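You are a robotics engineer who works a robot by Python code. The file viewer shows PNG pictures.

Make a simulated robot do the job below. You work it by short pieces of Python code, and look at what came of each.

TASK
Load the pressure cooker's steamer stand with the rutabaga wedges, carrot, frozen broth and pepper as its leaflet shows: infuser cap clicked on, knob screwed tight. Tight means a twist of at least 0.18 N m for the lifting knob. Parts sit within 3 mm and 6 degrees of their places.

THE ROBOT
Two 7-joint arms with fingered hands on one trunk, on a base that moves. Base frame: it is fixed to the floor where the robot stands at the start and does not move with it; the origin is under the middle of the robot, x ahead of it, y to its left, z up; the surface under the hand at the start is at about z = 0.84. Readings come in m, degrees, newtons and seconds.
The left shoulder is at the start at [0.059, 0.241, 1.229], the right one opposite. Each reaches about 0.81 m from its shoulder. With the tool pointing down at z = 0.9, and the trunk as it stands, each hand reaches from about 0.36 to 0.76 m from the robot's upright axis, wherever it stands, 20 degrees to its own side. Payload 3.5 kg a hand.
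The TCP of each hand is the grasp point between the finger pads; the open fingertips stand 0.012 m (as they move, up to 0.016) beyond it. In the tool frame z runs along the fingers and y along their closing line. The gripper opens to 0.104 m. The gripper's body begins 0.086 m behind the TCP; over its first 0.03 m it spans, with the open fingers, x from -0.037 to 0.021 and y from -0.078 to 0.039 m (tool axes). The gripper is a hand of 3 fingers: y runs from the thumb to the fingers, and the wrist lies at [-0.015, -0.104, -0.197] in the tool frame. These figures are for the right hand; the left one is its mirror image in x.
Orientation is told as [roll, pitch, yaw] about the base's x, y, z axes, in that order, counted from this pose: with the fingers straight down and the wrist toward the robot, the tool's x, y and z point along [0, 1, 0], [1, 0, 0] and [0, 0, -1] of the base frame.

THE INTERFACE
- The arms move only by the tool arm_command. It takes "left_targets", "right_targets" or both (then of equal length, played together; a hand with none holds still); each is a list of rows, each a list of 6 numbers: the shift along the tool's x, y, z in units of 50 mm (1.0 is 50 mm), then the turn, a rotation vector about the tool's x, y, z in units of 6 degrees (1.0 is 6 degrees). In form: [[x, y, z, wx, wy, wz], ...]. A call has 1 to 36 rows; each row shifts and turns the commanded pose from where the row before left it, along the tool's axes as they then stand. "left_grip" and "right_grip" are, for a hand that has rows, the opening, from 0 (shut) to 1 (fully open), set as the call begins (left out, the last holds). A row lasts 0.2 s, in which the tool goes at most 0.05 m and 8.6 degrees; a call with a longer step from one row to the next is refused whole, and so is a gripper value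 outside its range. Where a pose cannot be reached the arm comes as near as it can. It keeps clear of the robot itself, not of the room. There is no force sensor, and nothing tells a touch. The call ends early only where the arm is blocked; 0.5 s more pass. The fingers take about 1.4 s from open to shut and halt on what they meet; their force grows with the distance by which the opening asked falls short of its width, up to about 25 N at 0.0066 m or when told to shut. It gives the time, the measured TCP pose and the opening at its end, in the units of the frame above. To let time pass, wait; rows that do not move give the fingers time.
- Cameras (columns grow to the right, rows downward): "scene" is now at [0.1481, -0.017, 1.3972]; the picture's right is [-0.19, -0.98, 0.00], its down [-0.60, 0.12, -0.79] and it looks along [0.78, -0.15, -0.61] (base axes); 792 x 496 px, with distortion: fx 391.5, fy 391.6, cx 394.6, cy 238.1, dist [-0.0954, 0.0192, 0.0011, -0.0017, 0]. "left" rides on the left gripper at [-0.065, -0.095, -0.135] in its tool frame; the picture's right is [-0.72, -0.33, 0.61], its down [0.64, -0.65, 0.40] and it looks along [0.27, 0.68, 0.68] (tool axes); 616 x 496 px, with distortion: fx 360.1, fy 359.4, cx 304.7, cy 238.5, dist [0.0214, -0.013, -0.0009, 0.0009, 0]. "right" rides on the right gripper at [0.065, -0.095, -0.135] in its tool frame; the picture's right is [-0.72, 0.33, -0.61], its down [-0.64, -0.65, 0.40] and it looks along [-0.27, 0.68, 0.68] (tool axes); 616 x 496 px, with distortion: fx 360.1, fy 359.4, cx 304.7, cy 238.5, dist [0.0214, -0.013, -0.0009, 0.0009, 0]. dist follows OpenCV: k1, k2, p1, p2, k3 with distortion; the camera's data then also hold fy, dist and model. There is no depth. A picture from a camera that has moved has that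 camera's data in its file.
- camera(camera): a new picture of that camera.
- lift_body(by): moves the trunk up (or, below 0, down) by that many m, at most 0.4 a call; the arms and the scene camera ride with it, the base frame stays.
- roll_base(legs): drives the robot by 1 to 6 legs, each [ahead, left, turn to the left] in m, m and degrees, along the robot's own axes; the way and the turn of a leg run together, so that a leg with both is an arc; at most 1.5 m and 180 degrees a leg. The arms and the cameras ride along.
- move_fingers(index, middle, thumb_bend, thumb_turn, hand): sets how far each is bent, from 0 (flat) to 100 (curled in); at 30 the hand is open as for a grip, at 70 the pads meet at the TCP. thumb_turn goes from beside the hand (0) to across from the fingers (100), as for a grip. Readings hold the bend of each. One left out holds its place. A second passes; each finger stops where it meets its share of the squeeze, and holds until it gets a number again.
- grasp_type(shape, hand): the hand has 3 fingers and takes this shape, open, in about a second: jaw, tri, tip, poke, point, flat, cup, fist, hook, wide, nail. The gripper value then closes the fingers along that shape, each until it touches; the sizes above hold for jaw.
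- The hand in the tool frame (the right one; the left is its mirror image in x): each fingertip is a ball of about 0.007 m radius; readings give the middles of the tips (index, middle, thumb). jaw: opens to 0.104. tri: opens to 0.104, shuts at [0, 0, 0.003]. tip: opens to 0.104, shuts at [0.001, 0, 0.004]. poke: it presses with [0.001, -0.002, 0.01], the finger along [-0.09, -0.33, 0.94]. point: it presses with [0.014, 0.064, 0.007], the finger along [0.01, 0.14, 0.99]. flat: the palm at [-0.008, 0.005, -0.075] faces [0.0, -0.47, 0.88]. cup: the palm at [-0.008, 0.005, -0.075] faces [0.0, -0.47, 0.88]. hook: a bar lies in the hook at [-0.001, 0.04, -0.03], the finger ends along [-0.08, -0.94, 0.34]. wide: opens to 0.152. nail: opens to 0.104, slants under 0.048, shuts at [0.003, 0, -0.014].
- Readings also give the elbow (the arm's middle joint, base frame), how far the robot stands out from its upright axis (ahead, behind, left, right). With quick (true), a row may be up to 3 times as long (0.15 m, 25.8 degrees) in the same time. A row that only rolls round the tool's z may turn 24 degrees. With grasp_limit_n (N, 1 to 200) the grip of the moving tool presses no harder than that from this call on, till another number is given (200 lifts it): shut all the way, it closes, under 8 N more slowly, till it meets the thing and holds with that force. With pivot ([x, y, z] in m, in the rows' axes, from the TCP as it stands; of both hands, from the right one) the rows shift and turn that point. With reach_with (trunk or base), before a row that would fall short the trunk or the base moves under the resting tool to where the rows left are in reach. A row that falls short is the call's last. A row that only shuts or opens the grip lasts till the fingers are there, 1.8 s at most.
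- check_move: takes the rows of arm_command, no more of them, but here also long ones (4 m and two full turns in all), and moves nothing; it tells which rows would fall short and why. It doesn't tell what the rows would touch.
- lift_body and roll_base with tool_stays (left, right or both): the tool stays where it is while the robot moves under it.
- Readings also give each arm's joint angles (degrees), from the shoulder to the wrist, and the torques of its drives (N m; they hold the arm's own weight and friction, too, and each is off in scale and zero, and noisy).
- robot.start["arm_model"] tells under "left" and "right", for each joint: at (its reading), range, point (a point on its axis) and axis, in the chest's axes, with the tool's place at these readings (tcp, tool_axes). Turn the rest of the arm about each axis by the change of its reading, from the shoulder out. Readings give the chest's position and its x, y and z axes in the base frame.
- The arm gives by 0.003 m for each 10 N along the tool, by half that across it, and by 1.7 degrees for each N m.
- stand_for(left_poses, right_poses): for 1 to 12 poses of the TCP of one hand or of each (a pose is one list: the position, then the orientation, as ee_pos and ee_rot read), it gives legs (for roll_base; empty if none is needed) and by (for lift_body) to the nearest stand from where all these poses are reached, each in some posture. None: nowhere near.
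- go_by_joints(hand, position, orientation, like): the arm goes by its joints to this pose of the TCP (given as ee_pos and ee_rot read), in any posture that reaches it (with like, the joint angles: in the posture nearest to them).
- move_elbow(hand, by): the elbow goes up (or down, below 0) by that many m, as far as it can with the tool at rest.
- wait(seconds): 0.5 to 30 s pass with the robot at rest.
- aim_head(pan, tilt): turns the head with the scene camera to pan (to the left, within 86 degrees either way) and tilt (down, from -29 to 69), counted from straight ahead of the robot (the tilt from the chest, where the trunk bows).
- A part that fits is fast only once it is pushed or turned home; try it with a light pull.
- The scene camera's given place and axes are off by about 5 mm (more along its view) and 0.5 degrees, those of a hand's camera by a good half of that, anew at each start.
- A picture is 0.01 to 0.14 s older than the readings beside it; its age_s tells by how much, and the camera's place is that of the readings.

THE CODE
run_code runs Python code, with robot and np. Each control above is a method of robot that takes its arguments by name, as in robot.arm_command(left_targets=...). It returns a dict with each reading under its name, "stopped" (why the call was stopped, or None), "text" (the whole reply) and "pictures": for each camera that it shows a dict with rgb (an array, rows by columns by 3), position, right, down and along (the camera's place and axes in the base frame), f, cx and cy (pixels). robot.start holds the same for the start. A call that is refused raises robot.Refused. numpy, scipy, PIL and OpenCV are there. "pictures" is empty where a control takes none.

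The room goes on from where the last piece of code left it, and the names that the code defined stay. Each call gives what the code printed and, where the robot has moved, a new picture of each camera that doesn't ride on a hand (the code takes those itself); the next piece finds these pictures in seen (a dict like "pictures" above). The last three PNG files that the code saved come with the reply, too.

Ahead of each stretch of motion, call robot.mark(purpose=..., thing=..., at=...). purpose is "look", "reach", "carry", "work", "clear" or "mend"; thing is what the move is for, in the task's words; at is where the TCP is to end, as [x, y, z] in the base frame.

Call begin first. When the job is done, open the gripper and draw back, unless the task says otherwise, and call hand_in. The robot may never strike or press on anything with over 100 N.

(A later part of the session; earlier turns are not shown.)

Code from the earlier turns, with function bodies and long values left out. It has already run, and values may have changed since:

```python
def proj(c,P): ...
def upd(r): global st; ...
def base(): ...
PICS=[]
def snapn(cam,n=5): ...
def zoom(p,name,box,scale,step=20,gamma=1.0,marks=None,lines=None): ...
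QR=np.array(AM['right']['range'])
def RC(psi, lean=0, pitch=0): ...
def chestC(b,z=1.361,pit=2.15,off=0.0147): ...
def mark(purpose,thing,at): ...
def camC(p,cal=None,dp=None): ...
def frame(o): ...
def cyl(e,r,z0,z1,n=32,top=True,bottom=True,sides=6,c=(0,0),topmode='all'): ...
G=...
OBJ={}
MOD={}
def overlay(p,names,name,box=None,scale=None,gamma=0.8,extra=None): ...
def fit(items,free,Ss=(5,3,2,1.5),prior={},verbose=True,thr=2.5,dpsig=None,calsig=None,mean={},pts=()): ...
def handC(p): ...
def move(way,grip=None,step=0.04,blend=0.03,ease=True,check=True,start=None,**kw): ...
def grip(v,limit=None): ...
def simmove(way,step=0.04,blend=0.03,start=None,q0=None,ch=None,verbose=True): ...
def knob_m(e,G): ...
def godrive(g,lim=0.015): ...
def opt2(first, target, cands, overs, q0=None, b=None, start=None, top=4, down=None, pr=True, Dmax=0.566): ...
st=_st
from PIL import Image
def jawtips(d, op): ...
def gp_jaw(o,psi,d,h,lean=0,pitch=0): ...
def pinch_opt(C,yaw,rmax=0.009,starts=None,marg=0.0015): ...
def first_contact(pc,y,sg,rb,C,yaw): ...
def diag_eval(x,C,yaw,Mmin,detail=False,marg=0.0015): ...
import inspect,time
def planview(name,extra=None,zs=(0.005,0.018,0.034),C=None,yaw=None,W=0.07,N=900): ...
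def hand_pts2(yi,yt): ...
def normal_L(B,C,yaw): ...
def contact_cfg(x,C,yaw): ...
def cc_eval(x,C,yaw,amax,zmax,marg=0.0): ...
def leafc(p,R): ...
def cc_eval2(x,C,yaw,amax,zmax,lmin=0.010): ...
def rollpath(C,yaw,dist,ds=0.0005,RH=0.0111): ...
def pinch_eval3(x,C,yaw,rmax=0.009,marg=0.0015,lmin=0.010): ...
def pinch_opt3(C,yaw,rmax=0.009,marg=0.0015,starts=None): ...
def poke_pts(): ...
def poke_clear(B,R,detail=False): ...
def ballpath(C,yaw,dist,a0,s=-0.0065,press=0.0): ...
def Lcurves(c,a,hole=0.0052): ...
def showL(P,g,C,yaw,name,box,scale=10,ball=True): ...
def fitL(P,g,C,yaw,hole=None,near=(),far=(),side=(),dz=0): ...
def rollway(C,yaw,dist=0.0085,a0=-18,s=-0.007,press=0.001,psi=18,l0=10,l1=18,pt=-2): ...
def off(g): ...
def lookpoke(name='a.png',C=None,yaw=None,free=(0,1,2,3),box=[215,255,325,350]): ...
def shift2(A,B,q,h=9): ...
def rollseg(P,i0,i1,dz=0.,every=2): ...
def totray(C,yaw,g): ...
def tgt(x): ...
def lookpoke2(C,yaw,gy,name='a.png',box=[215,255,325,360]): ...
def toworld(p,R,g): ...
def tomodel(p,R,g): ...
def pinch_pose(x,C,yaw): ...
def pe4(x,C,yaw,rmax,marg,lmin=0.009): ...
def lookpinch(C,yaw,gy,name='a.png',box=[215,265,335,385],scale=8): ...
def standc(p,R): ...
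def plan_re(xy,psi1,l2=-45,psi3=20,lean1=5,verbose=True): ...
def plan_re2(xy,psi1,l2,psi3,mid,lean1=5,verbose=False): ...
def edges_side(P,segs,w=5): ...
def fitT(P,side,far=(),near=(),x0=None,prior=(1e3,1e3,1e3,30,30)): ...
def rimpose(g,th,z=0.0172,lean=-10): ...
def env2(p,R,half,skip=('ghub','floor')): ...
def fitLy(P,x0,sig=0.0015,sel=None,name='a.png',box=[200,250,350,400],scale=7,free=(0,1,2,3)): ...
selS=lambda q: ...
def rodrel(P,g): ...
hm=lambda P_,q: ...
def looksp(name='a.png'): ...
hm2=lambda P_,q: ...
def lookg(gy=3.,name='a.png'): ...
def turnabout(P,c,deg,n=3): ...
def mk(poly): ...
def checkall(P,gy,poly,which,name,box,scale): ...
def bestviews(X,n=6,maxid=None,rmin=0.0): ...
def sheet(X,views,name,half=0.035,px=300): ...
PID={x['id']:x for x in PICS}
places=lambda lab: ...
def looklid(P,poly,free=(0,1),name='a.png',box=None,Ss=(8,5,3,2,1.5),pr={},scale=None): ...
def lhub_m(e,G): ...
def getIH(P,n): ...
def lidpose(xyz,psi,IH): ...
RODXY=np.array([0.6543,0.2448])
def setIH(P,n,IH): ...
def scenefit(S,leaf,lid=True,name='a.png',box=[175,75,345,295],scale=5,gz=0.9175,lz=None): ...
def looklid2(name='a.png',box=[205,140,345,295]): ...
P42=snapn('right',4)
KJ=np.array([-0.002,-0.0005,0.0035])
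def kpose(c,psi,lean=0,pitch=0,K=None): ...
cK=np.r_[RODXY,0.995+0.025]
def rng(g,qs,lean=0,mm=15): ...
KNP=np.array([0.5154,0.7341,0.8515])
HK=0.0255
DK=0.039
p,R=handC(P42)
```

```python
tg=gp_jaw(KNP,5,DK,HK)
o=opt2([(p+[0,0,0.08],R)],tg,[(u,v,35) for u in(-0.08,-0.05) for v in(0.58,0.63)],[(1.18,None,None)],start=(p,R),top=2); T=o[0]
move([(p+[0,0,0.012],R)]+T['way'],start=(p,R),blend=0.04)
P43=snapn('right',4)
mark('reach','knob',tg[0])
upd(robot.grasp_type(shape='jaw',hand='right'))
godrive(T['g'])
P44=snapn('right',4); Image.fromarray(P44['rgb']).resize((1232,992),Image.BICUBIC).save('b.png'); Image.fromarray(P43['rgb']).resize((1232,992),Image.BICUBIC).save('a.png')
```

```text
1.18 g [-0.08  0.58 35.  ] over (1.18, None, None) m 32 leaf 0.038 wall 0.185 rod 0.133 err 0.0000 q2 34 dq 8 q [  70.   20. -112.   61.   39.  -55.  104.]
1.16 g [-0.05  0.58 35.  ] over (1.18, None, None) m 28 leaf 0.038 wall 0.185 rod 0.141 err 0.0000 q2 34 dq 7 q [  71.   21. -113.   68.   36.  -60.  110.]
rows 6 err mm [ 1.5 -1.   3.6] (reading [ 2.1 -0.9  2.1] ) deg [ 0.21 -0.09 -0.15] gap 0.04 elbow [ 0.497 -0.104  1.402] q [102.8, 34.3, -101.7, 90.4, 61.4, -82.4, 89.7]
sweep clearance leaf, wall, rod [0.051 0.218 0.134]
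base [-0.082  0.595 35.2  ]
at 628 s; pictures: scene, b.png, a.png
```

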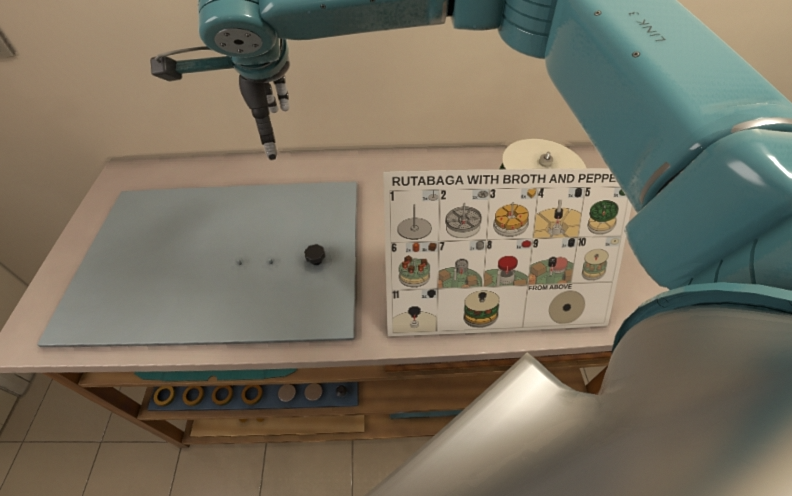

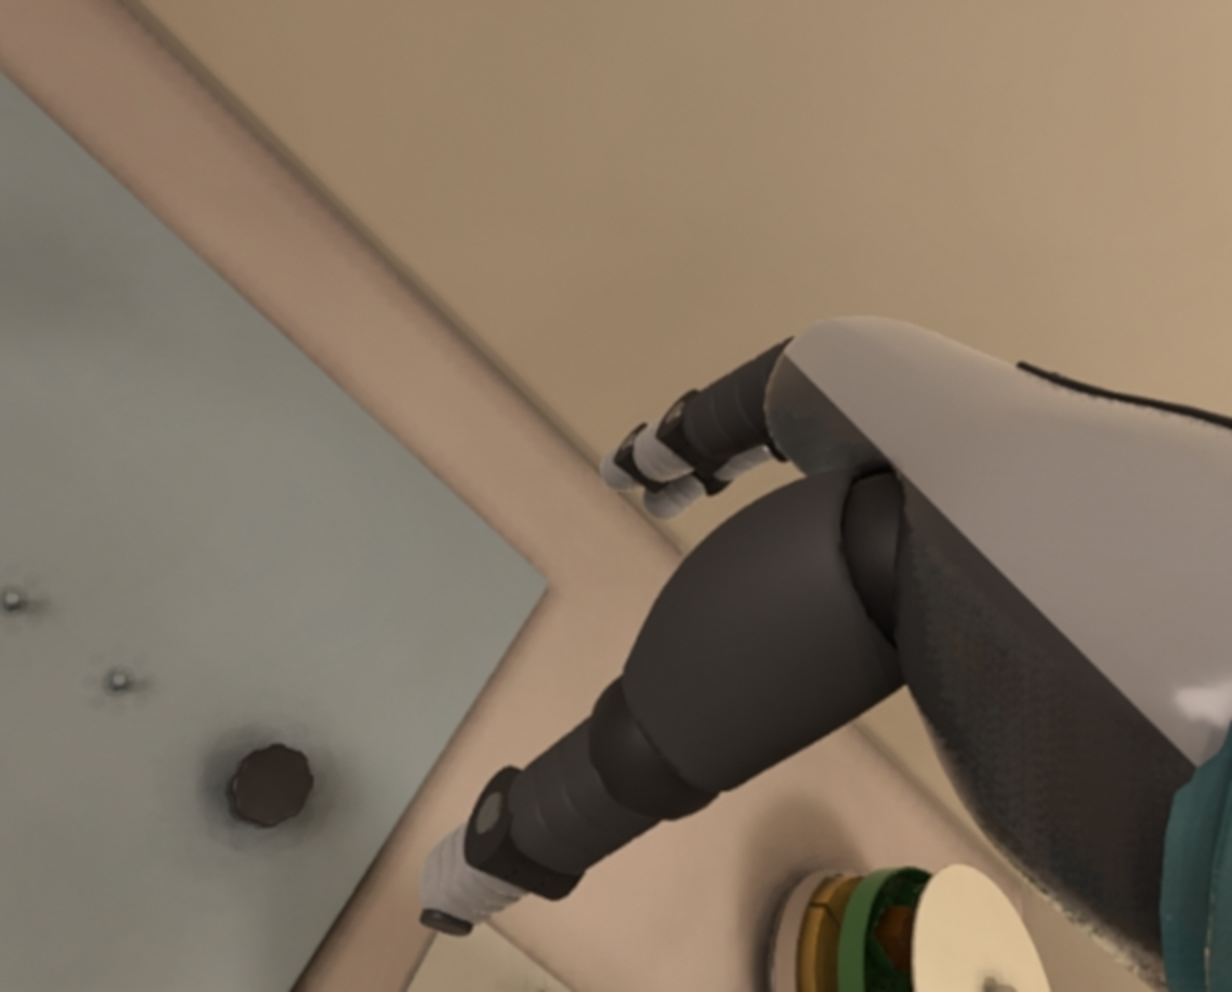

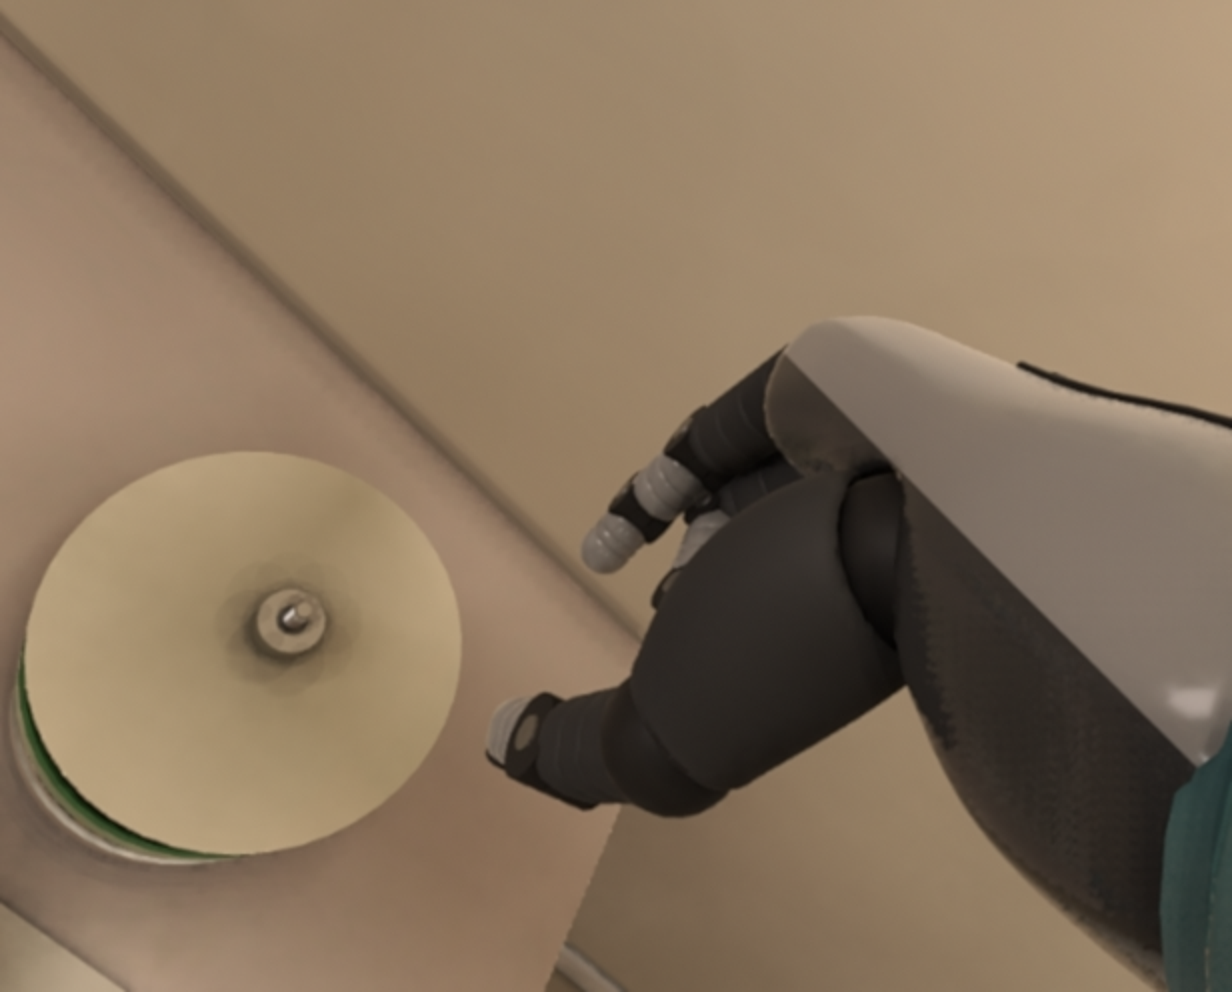

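```python
S44=snapn('scene',8); zoom(S44,'a.png',[385,275,615,340],5,gamma=1.0)
from scipy.ndimage import map_coordinates
def lobes(P,c,z,name=None,r0=0.014,r1=0.026):
    cam=camC(P); th=np.radians(np.arange(0,360,3.)); rr=np.arange(r0,r1,0.0001)
    X=np.stack([c[0]+np.outer(rr,np.cos(th)),c[1]+np.outer(rr,np.sin(th)),np.full((len(rr),len(th)),z)],-1); q=proj(cam,X.reshape(-1,3))
    im=np.stack([map_coordinates(P['rgb'][...,k].astype(float),[q[:,1],q[:,0]],order=1) for k in range(3)],-1).reshape(len(rr),len(th),3)
    if name: Image.fromarray((255*(im/255)**0.6).astype(np.uint8)[::-1]).resize((1200,360),Image.BICUBIC).save(name)
    return im
OBJ['kn']=[*KNP,0.,0.,0.]; MOD['kn']=knob_m
fit([(P44,'kn',knob_m)],[('kn',0),('kn',1)],Ss=(5,3,2),prior={('kn',0):0.005,('kn',1):0.005}); kn44=list(OBJ['kn'])
p_=PID[139]; OBJ['kn']=[*KNP,0.,0.,0.]; fit([(p_,'kn',knob_m)],[('kn',0),('kn',1)],Ss=(6,4,3),prior={('kn',0):0.005,('kn',1):0.005}); kn139=list(OBJ['kn'])
lobes(p_,kn139,0.8515+0.0325,'b.png'); overlay(PID[130],[('kn',knob_m)],'c.png',scale=12,gamma=0.55);
```

```text
kn0=515.82(0.19) kn1=732.58(0.20)
  n,med 270:kn:35:0.52
kn0=515.75(0.11) kn1=733.28(0.10)
  n,med 139:kn:31:1.10
at 628 s; pictures: a.png, b.png, c.png
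```

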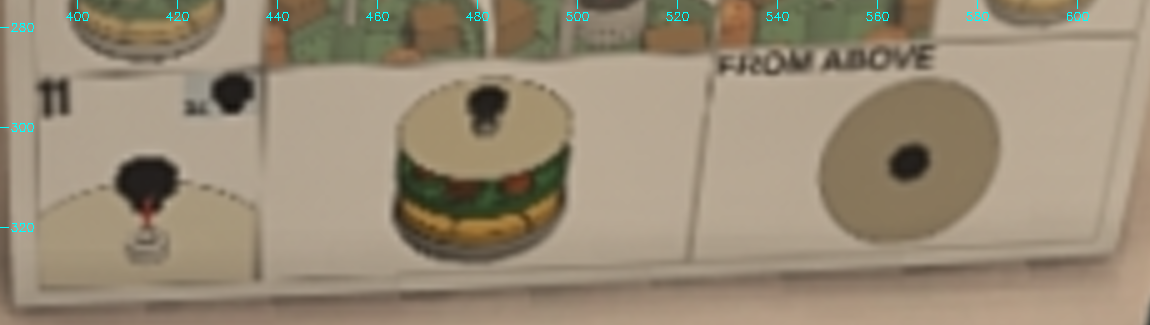

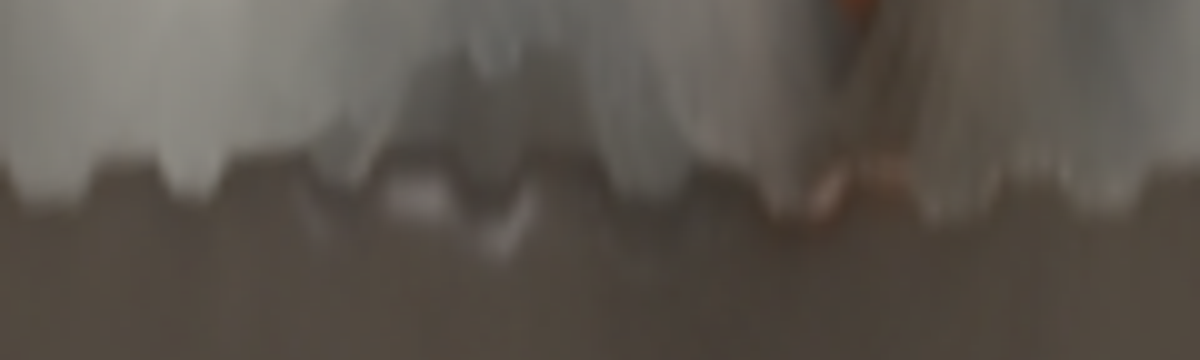

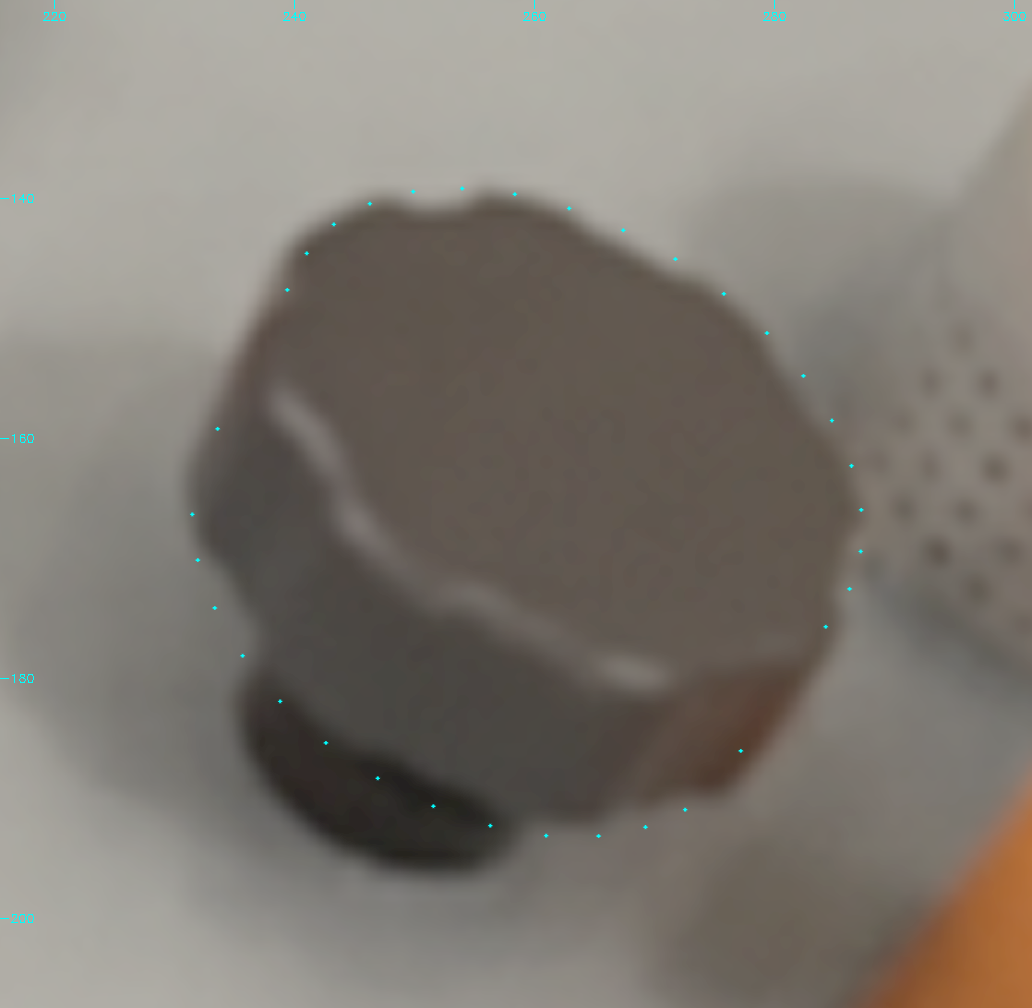

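```python
G.update(n_r=0.0196,n_a=0.00075,n_h=0.0325,n_z=0.0185,n_s=0.0098)
def knob_m(e,G):
    t=np.radians(np.arange(0,360,5.)); f=lambda t:G['n_r']+G['n_a']*np.tanh(2*np.cos(8*t))/np.tanh(2)
    xy=lambda t:np.c_[f(t)*np.cos(t),f(t)*np.sin(t)]; P2=xy(t); T2=xy(t+1e-3)-P2; T2/=np.linalg.norm(T2,axis=1)[:,None]; T_=np.c_[T2,0*t]; N=np.c_[np.cos(t),np.sin(t),0*t]; out=[]
    for z,sg in((G['n_h'],-1),(G['n_z'],1)):
        P_=np.c_[P2,np.full(len(t),z)]; d=e-P_; c=(d*N).sum(1)/np.linalg.norm(d[:,:2],axis=1); out.append((P_,T_,sg*c>0.2))
    return out
MOD['kn']=knob_m
OBJ['kn']=[*kn44[:3],36.,0.,0.]
pg,Rg=gp_jaw(np.array(kn44[:3]),-9,DK,HK); way=[(pg+[0,0,0.12],Rg),(pg+[0,0,0.032],Rg)]; s=simmove(way,start=handC(P44)); simmove([(pg,Rg)],start=way[-1],q0=s['q'])
move(way,grip=0.56,start=handC(P44))
P45=snapn('right',4); print(st['right_fingertips'])
HP5=np.array([(232,400),(236,372),(258,358),(290,345),(318,325),(320,285),(288,272),(290,245),(310,222),(380,170),(420,155),(616,200),(616,496),(500,440),(450,345),(362,410),(340,425),(280,430)],np.float32)
def lookknob(P,poly,free=(0,1,3),name='a.png',box=[205,240,355,400],pr={},extra=[],Ss=(5,3,2,1.5)):
    prior={('kn',0):0.003,('kn',1):0.003,('kn',2):0.0015,('kn',3):6,('kn',4):1,('kn',5):1}; prior.update(pr)
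    fit([(P,'kn',knob_m,mk(poly))],[('kn',i) for i in free]+extra,Ss=Ss,prior=prior); o=np.array(OBJ['kn']); p,R=handC(P); t,Rl=frame(o); d=t+Rl@[0,0,HK]-p
    print('head centre in tool mm',(R.T@d*1000).round(1),'want',(jawtips(DK,0)[1]*1000).round(1),'world off',((d-R@jawtips(DK,0)[1])*1000).round(1))
    if name: overlay(P,['kn'],name,box=box,scale=6.5,gamma=0.55)
    return o
o=lookknob(P45,HP5)
```

```text
sim q [  74.   20. -111.   64.   45.  -66.  112.] err 0.0000 margin 32 (j6) leaf 0.078 wall 0.325 q2max 34 dq 6 elb [0.35 0.51 1.26]
sim q [  70.   17. -112.   56.   44.  -62.  112.] err 0.0001 margin 35 (j3) leaf 0.071 wall 0.325 q2max 20 dq 3 elb [0.34 0.52 1.24]
rows 8 err mm [ 1.1  0.9 -0.9] (reading [ 1.5  2.5 -3. ] ) deg [-0.22 -0.06 -0.16] gap 0.0582 elbow [0.349 0.509 1.261] q [74.0, 19.9, -111.3, 62.4, 45.1, -66.0, 111.3]
[[0.0058, 0.0353, 0.0046], [-0.0109, 0.0372, 0.0043], [0.0, -0.0373, 0.0029]]
kn0=515.49(0.09) kn1=733.07(0.09) kn3=35.50(0.79)
  n,med 272:kn:48:0.25
head centre in tool mm [-2.5 -0.3 34.6] want [-2.   1.1  3.5] world off [ -1.4  -0.4 -31.1]
at 630 s; pictures: scene, a.png
```

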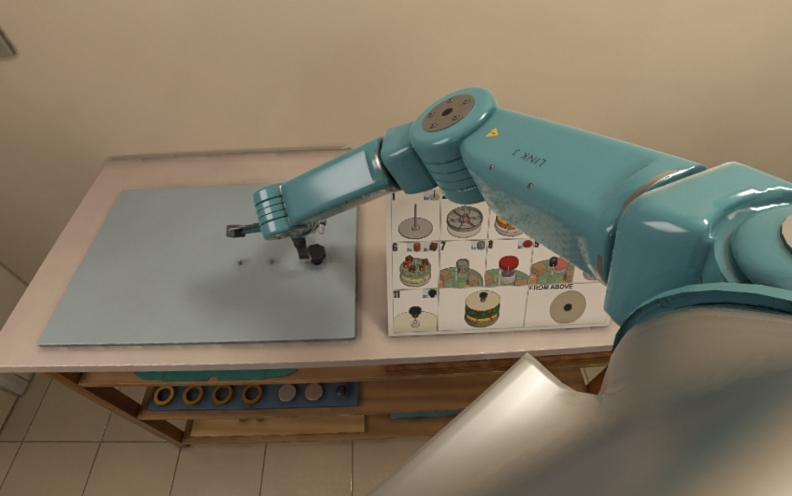

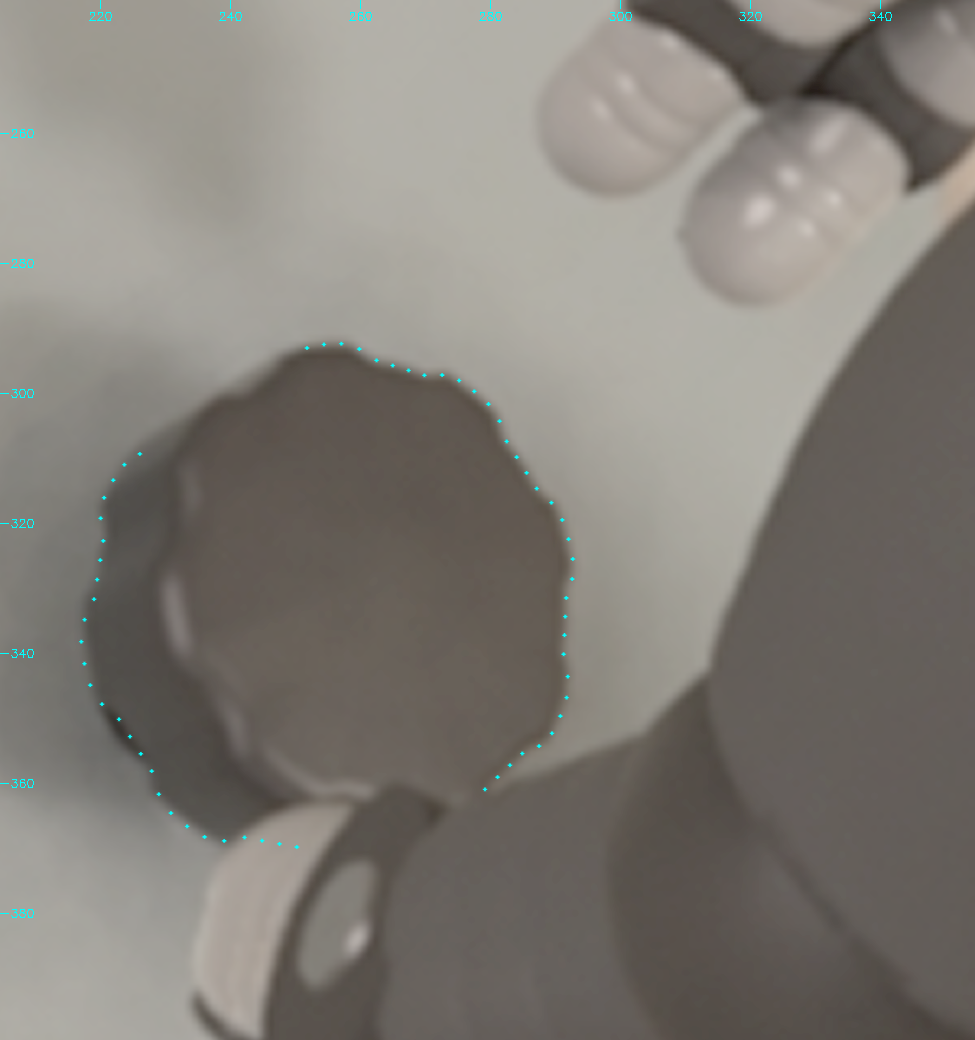

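```python
def stem_m(e,G): return cyl(e,G['n_s'],0,0.012,24,top=False,sides=0)
items=[]; fr=['n_r','n_z','n_h','n_s']
for i in(130,139,137,P45['id']):
    n='kq%d'%i; OBJ[n]=list(o); MOD[n]=knob_m; PID=({x['id']:x for x in PICS}); fit([(PID[i],n,knob_m,mk(HP5))],[(n,0),(n,1)],Ss=(6,4,2.5),verbose=False); items.append((PID[i],n,knob_m,mk(HP5))); fr+=[(n,0),(n,1)]
items.append((PID[130],'kq130',stem_m))
fit(items,fr,Ss=(3,2,1.5),prior={'n_r':0.001,'n_z':0.002,'n_h':0.002,'n_s':0.001})
overlay(PID[130],['kq130',('kq130',stem_m)],'b.png',scale=12,gamma=0.55)
HK=(G['n_z']+G['n_h'])/2; print(HK)
OBJ['kn']=list(o); o=lookknob(P45,HP5,name=None)
pg,Rg=gp_jaw(o[:3],o[3]-45+0.5,DK,HK)
move([(pg+[0,0,0.014],Rg),(pg,Rg)],step=0.01,blend=0.004,start=handC(P45))
P46=snapn('right',4); o=lookknob(P46,HP5,free=(0,1,2,3))
```

```text
n_r=19.89(0.08) n_z=18.60(0.57) n_h=31.47(0.53) n_s=10.29(0.46) kq1300=516.06(0.62) kq1301=733.36(0.14) kq1390=516.25(0.23) kq1391=733.61(0.12) kq1370=514.73(0.18) kq1371=733.84(0.11) kq2720=515.79(0.27) kq2721=732.75(0.27)
  n,med 130:kq130:60:0.24 139:kq139:59:0.25 137:kq137:60:0.26 272:kq272:48:0.23 130:kq130:10:0.08
0.02503545065674545
kn0=515.79(0.09) kn1=732.76(0.09) kn3=35.43(0.80)
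  n,med 272:kn:48:0.23
head centre in tool mm [-2.7  0.  35. ] want [-2.   1.1  3.5] world off [ -1.1  -0.7 -31.5]
rows 5 err mm [-1.   1.7  1.1] (reading [ 2.1  2.1 -0.2] ) deg [ 0.31  0.07 -0.08] gap 0.0582 elbow [0.341 0.521 1.237] q [69.8, 17.0, -110.9, 55.6, 43.3, -62.0, 111.2]
kn0=515.44(0.68) kn1=732.91(0.51) kn2=851.33(1.24) kn3=32.66(0.94)
  n,med 273:kn:23:0.30
head centre in tool mm [-3.4  1.9  4.8] want [-2.   1.1  3.5] world off [ 0.6 -1.6 -1.3]
at 632 s; pictures: scene, b.png, a.png
```

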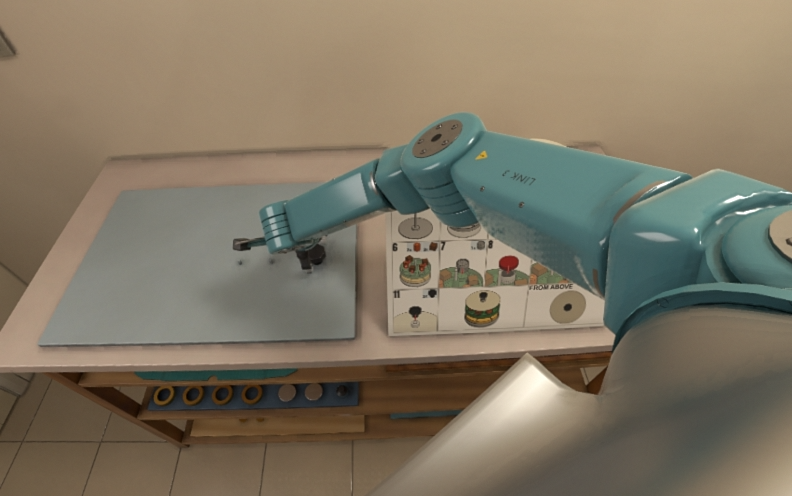

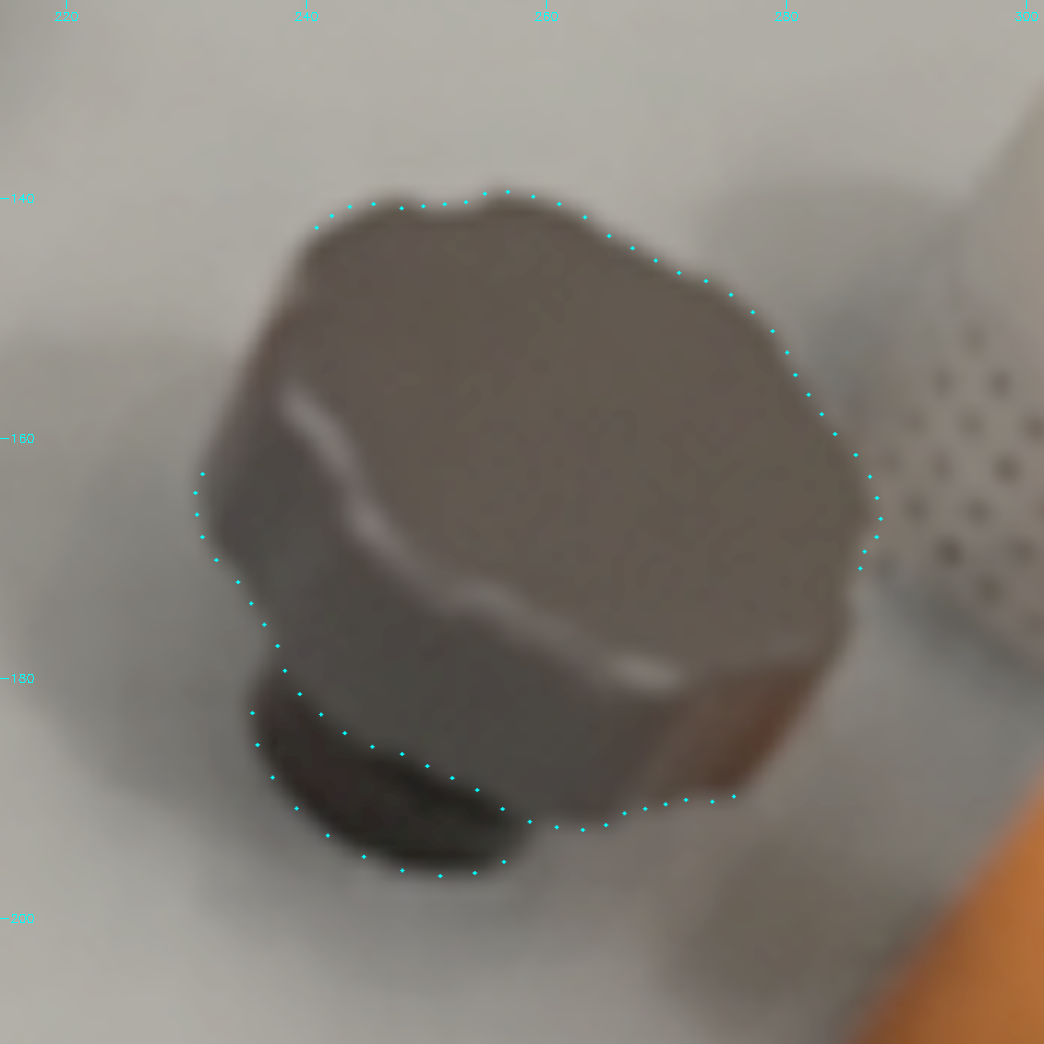

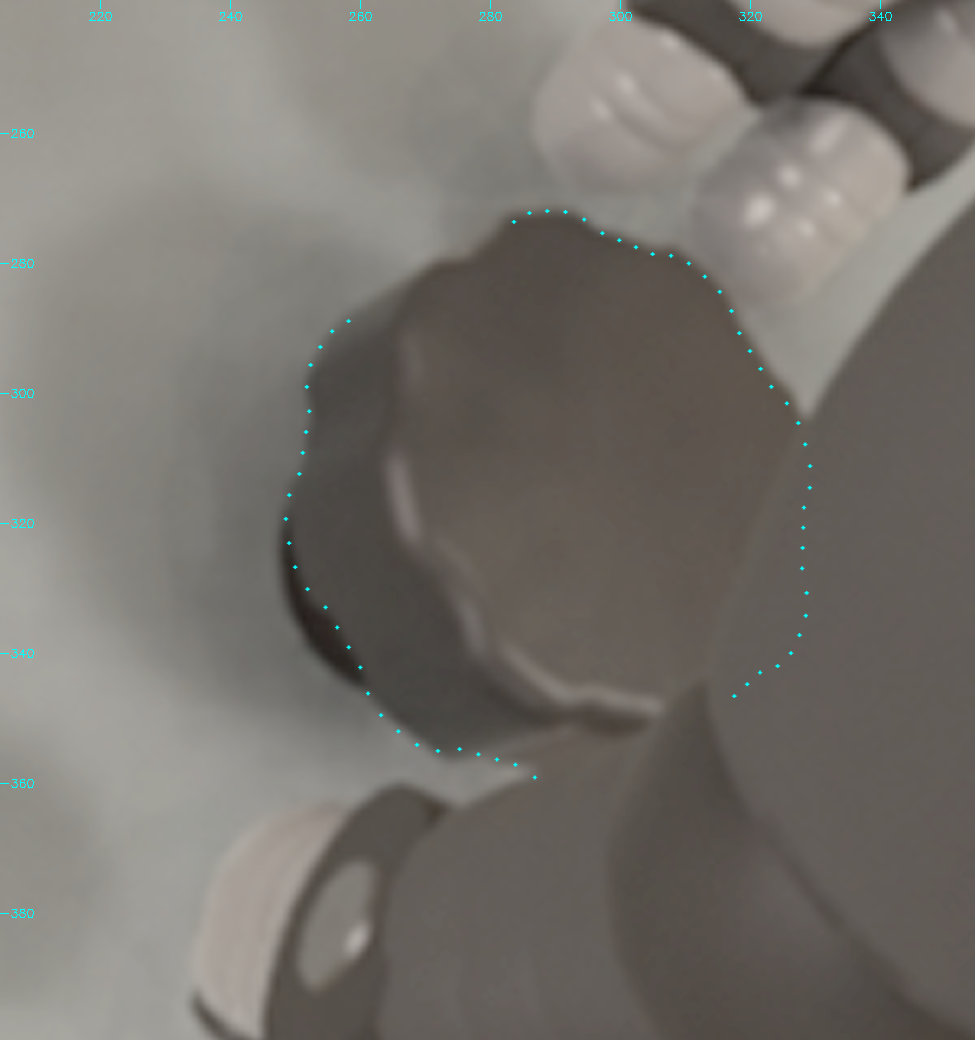

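```python
p,R=handC(P46); move([(p+[0.0003,-0.0012,-0.001],R)],step=0.002,start=(p,R))
grip(0,12)
HP6=np.array([(240,385),(246,355),(268,342),(290,338),(316,325),(322,298),(300,288),(284,280),(284,255),(310,232),(380,170),(420,155),(616,200),(616,496),(500,440),(450,345),(362,402),(340,412),(285,412)],np.float32)
P47=snapn('right',4); o=lookknob(P47,HP6,free=(0,1,2,3),pr={('kn',2):0.0007})
```

```text
rows 1 err mm [ 1.4 -1.7 -2. ] (reading [ 1.7  0.2 -2.2] ) deg [-0.01 -0.08 -0.02] gap 0.0582 elbow [0.339 0.52  1.236] q [69.7, 17.3, -111.0, 55.7, 43.2, -61.8, 111.4]
gap 0.0327 bend [57.0, 57.0, 56.0, 100.0] tips [[0.0066, 0.0234, 0.0044], [-0.011, 0.0241, 0.0028], [-0.0005, -0.0263, 0.0037]]
kn0=511.61(0.44) kn1=732.58(0.32) kn2=851.31(0.69) kn3=31.70(1.51)
  n,med 274:kn:16:0.41
head centre in tool mm [-1.9 -3.7  2. ] want [-2.   1.1  3.5] world off [-4.7  0.8  1.5]
at 634 s; pictures: scene, a.png
```

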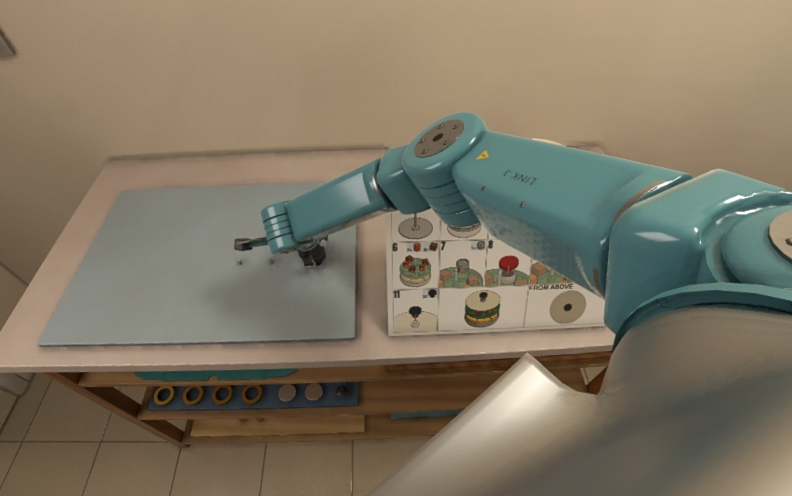

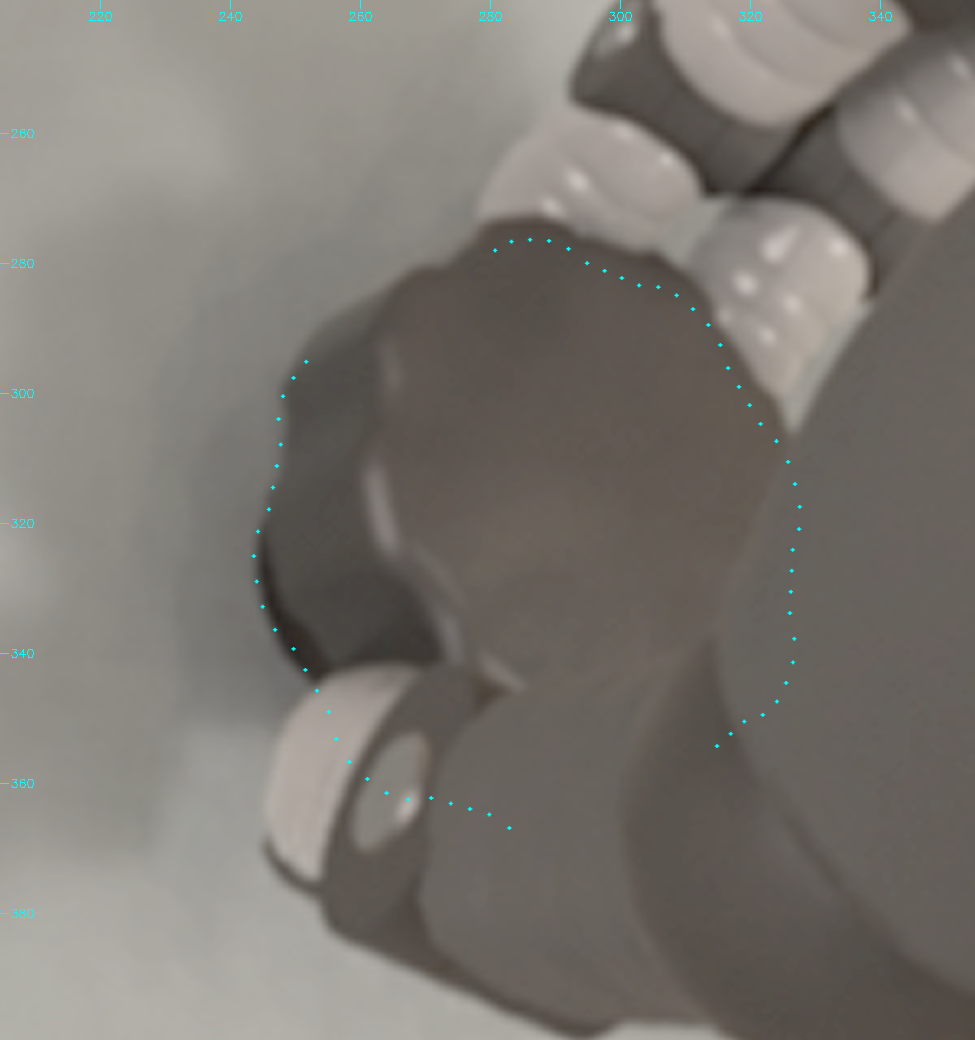

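```python
mark('carry','knob',np.r_[RODXY,1.035])
p,R=handC(P47); move([(p+[0,0,0.03],R)],step=0.008,start=(p,R)); print(st['right_fingertips'])
HP6=np.array([(240,385),(243,345),(238,322),(250,322),(256,340),(290,338),(316,325),(324,303),(345,280),(616,200),(616,496),(500,440),(450,345),(362,402),(340,412),(285,412)],np.float32)
P48=snapn('right',4); p,R=handC(P48); t=p+R@np.array([-0.0012,0.0003,0.003])-[0,0,HK]; OBJ['kn']=[*t,33.,0.,0.]
o=lookknob(P48,HP6,free=(0,1,2,3),pr={('kn',2):0.001},Ss=(3,2,1.5))
```

```text
rows 5 err mm [-2.2  1.8  2.5] (reading [0.8 2.8 2.8] ) deg [-0.1   0.05 -0.01] gap 0.0327 elbow [0.354 0.506 1.255] q [73.2, 20.6, -109.6, 63.4, 43.5, -66.5, 111.5]
[[0.0053, 0.0234, 0.0039], [-0.0109, 0.023, 0.0044], [-0.0005, -0.0263, 0.0037]]
kn0=512.24(0.77) kn1=733.93(0.41) kn2=882.78(0.97) kn3=32.57(1.50)
  n,med 275:kn:10:0.23
head centre in tool mm [-1.9 -0.9  3. ] want [-2.   1.1  3.5] world off [-1.9  0.4  0.5]
at 635 s; pictures: scene, a.png
```

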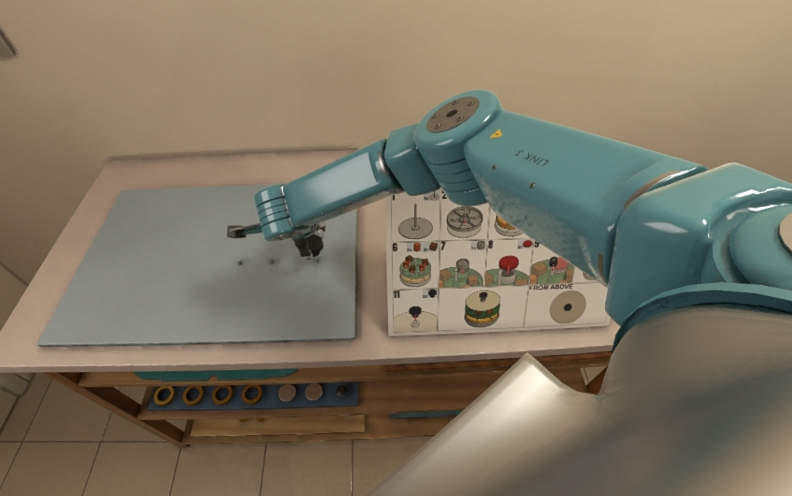

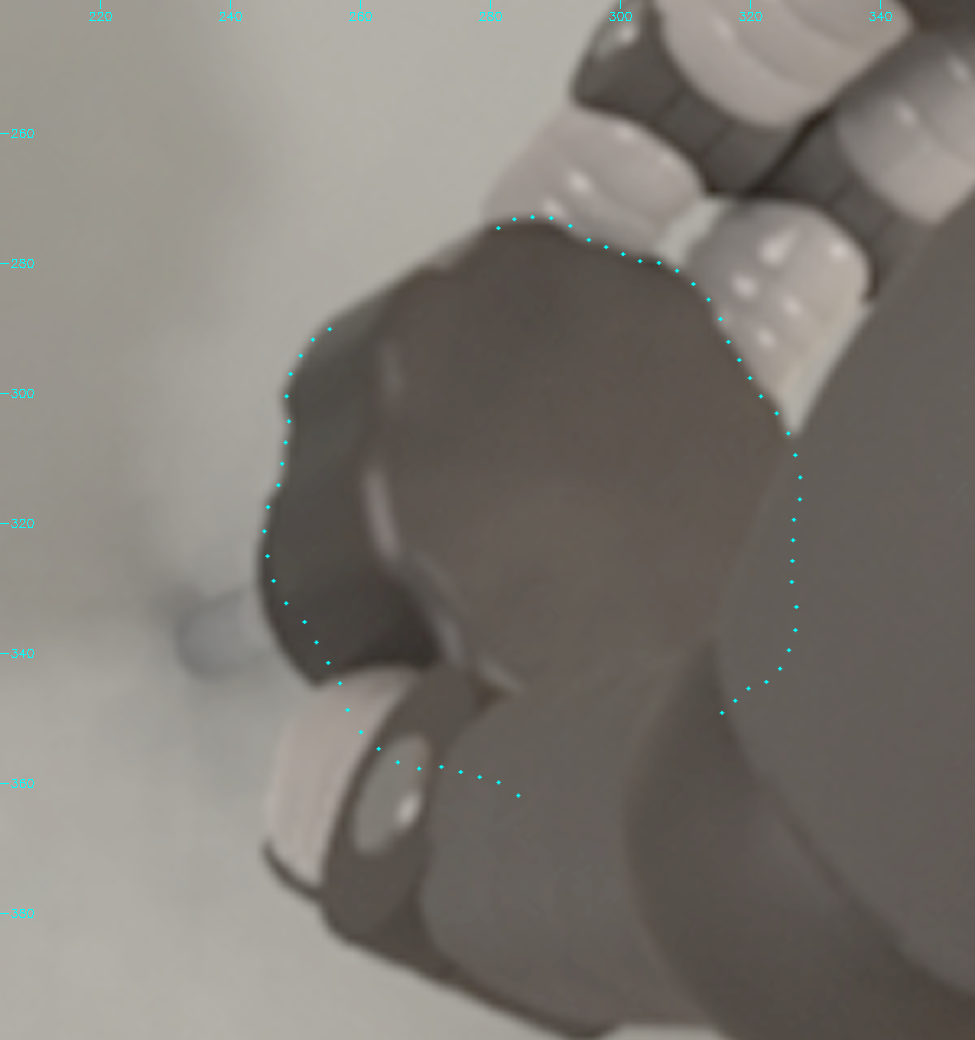

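```python
HP7=np.array([(240,385),(243,350),(256,342),(290,338),(316,325),(324,303),(345,280),(616,200),(616,496),(500,440),(450,345),(362,402),(340,412),(285,412)],np.float32)
selH=lambda P_,q:mk(HP7)(P_,q)&~((q[:,0]<262)&(q[:,1]>319)); selS=lambda P_,q:(q[:,1]>323)&(q[:,1]<342)&(q[:,0]<256)
def stem_m(e,G): return cyl(e,G['n_s'],0,0.012,48,top=False,sides=0)
def knobIH(P,name='a.png',free=(0,1,2,3,4,5),pr={}):
    prior={('kn',0):0.002,('kn',1):0.002,('kn',2):0.0007,('kn',3):5,('kn',4):3,('kn',5):3}; prior.update(pr)
    fit([(P,'kn',knob_m,selH),(P,'kn',stem_m,selS)],[('kn',i) for i in free],Ss=(3,2,1.5),prior=prior); o=np.array(OBJ['kn']); p,R=handC(P); t,Rl=frame(o)
    print('head centre in tool',(R.T@(t+Rl@[0,0,HK]-p)*1000).round(1),'bottom',(R.T@(t-p)*1000).round(1))
    if name: overlay(P,['kn',('kn',stem_m)],name,box=[225,255,345,375],scale=8,gamma=0.5)
    return o
o=knobIH(P48); o48=o.copy()
OBJ['kn']=[0.5154,0.7329,0.8513,33.,0.,0.]; knobIH(P46,'b.png'); OBJ['kn']=list(o48)
p,R=handC(P48); HELD=[0.04]; cK=np.r_[RODXY,0.995+HK]; KJ=np.array([-0.0019,-0.0008,0.003])
tg=kpose(cK+[0,0,0.022],100)
o2=opt2([(p+[0,0,0.09],R)],tg,[(0.012,0.15,35),(0.012,0.13,35)],[(1.2,ps,0) for ps in(10,40,70,100)],start=(p,R),top=8,down=[(tg[0]+[0,0,0.03],tg[1]),tg])
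```

```text
kn0=512.30(0.51) kn1=734.34(0.43) kn2=882.76(0.68) kn3=32.75(1.34) kn4=0.91(0.78) kn5=-0.58(1.76)
  n,med 275:kn:10:0.23 275:kn:8:0.03
head centre in tool [-1.9 -1.1  3.1] bottom [-1.5 -0.9 28.1]
kn0=515.38(0.47) kn1=733.33(0.44) kn2=851.84(0.59) kn3=33.55(1.26) kn4=0.58(0.85) kn5=-0.08(1.19)
  n,med 273:kn:23:0.42 273:kn:8:0.09
head centre in tool [-3.3  1.8  4.2] bottom [-3.2  1.9 29.3]
1.12 g [ 0.012  0.13  35.   ] over (1.2, 70, 0) m 37 leaf 0.083 wall 0.155 rod 0.149 err 0.0001 q2 49 dq 13 q [ 79.  37. -88.  47. 120. -60. -67.]
1.12 g [ 0.012  0.15  35.   ] over (1.2, 70, 0) m 37 leaf 0.083 wall 0.155 rod 0.149 err 0.0001 q2 52 dq 14 q [ 79.  40. -89.  51. 122. -59. -67.]
1.12 g [ 0.012  0.13  35.   ] over (1.2, 40, 0) m 37 leaf 0.083 wall 0.155 rod 0.149 err 0.0000 q2 49 dq 12 q [ 78.  36. -86.  47. 119. -60. -67.]
1.12 g [ 0.012  0.15  35.   ] over (1.2, 40, 0) m 37 leaf 0.083 wall 0.155 rod 0.149 err 0.0000 q2 53 dq 12 q [ 78.  40. -87.  51. 120. -59. -67.]
1.12 g [ 0.012  0.13  35.   ] over (1.2, 10, 0) m 37 leaf 0.083 wall 0.155 rod 0.149 err 0.0000 q2 49 dq 13 q [ 77.  36. -85.  47. 118. -61. -66.]
1.11 g [ 0.012  0.15  35.   ] over (1.2, 10, 0) m 37 leaf 0.083 wall 0.155 rod 0.149 err 0.0000 q2 53 dq 13 q [ 78.  40. -86.  51. 119. -60. -67.]
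1.11 g [ 0.012  0.13  35.   ] over (1.2, 100, 0) m 37 leaf 0.083 wall 0.155 rod 0.149 err 0.0000 q2 48 dq 14 q [ 79.  36. -90.  47. 122. -59. -67.]
1.11 g [ 0.012  0.15  35.   ] over (1.2, 100, 0) m 37 leaf 0.083 wall 0.155 rod 0.149 err 0.0000 q2 50 dq 14 q [ 80.  40. -91.  51. 123. -58. -68.]
at 635 s; pictures: a.png, b.png
```

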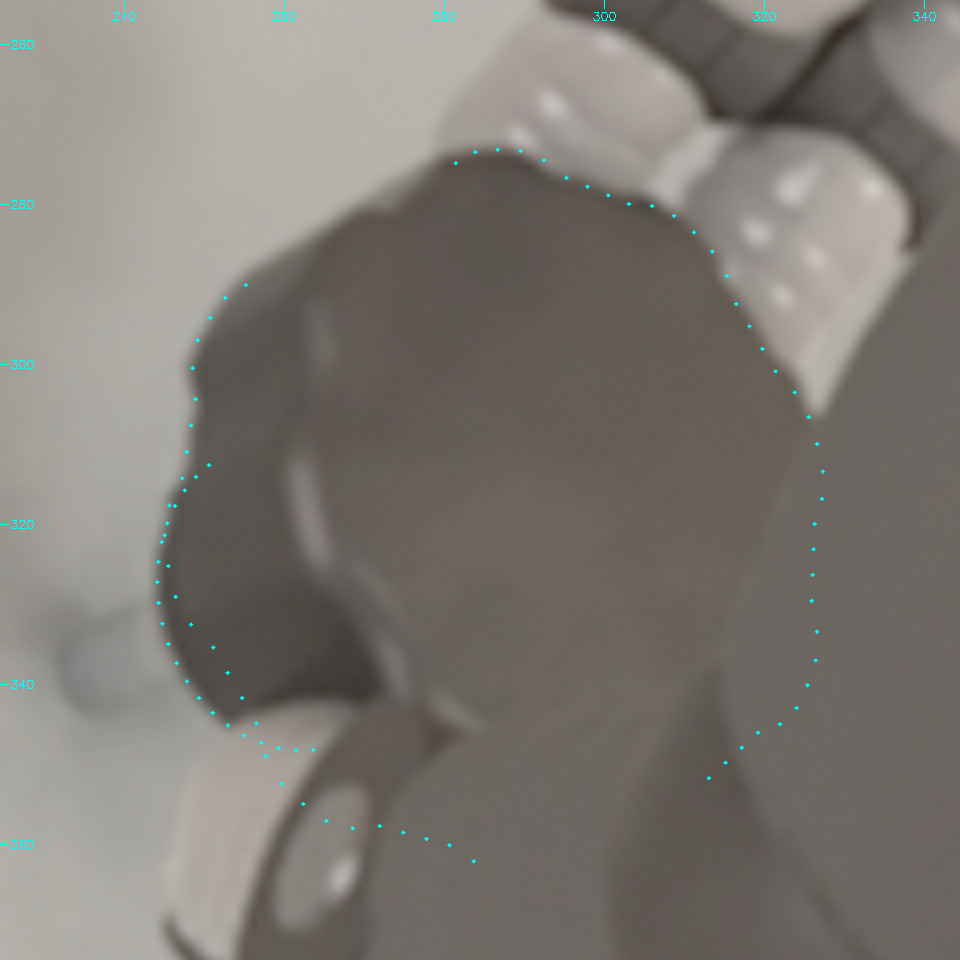

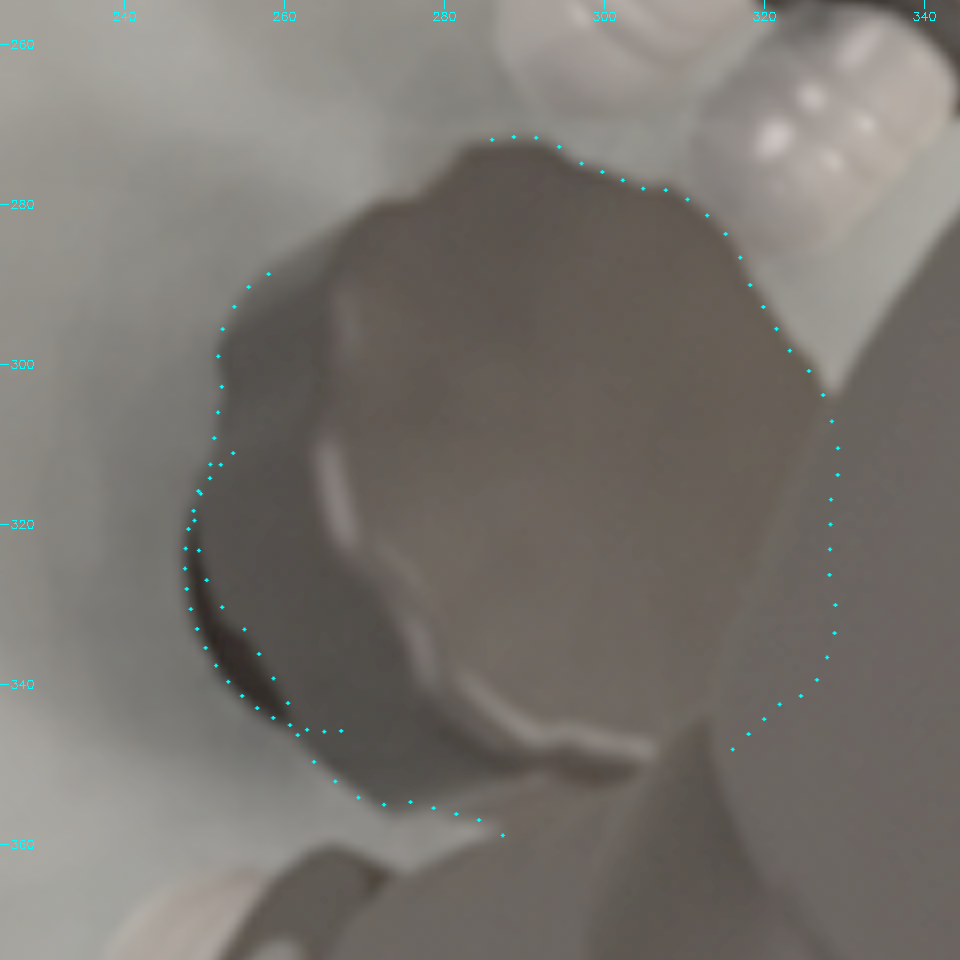

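```python
U=[T for T in o2 if T['zt'][1]==40 and abs(T['g'][1]-0.15)<1e-6][0]
move(U['way'],start=(p,R),blend=0.05)
godrive(U['g']); print(st['right_fingertips'])
P49=snapn('right',4); Image.fromarray(P49['rgb']).resize((1232,992),Image.BICUBIC).save('b.png')
```

```text
rows 11 err mm [ 3.8 -0.2  0.2] (reading [ 2.5 -0.  -1.2] ) deg [ 0.35 -0.15  0.22] gap 0.0327 elbow [0.375 0.355 1.402] q [106.0, 51.5, -103.3, 90.3, 76.1, -56.9, 39.5]
sweep clearance leaf, wall, rod [0.084 0.195 0.148]
base [ 0.01   0.153 34.8  ]
[[0.0053, 0.0234, 0.0039], [-0.0109, 0.023, 0.0044], [-0.0005, -0.0263, 0.0037]]
at 641 s; pictures: scene, b.png
```

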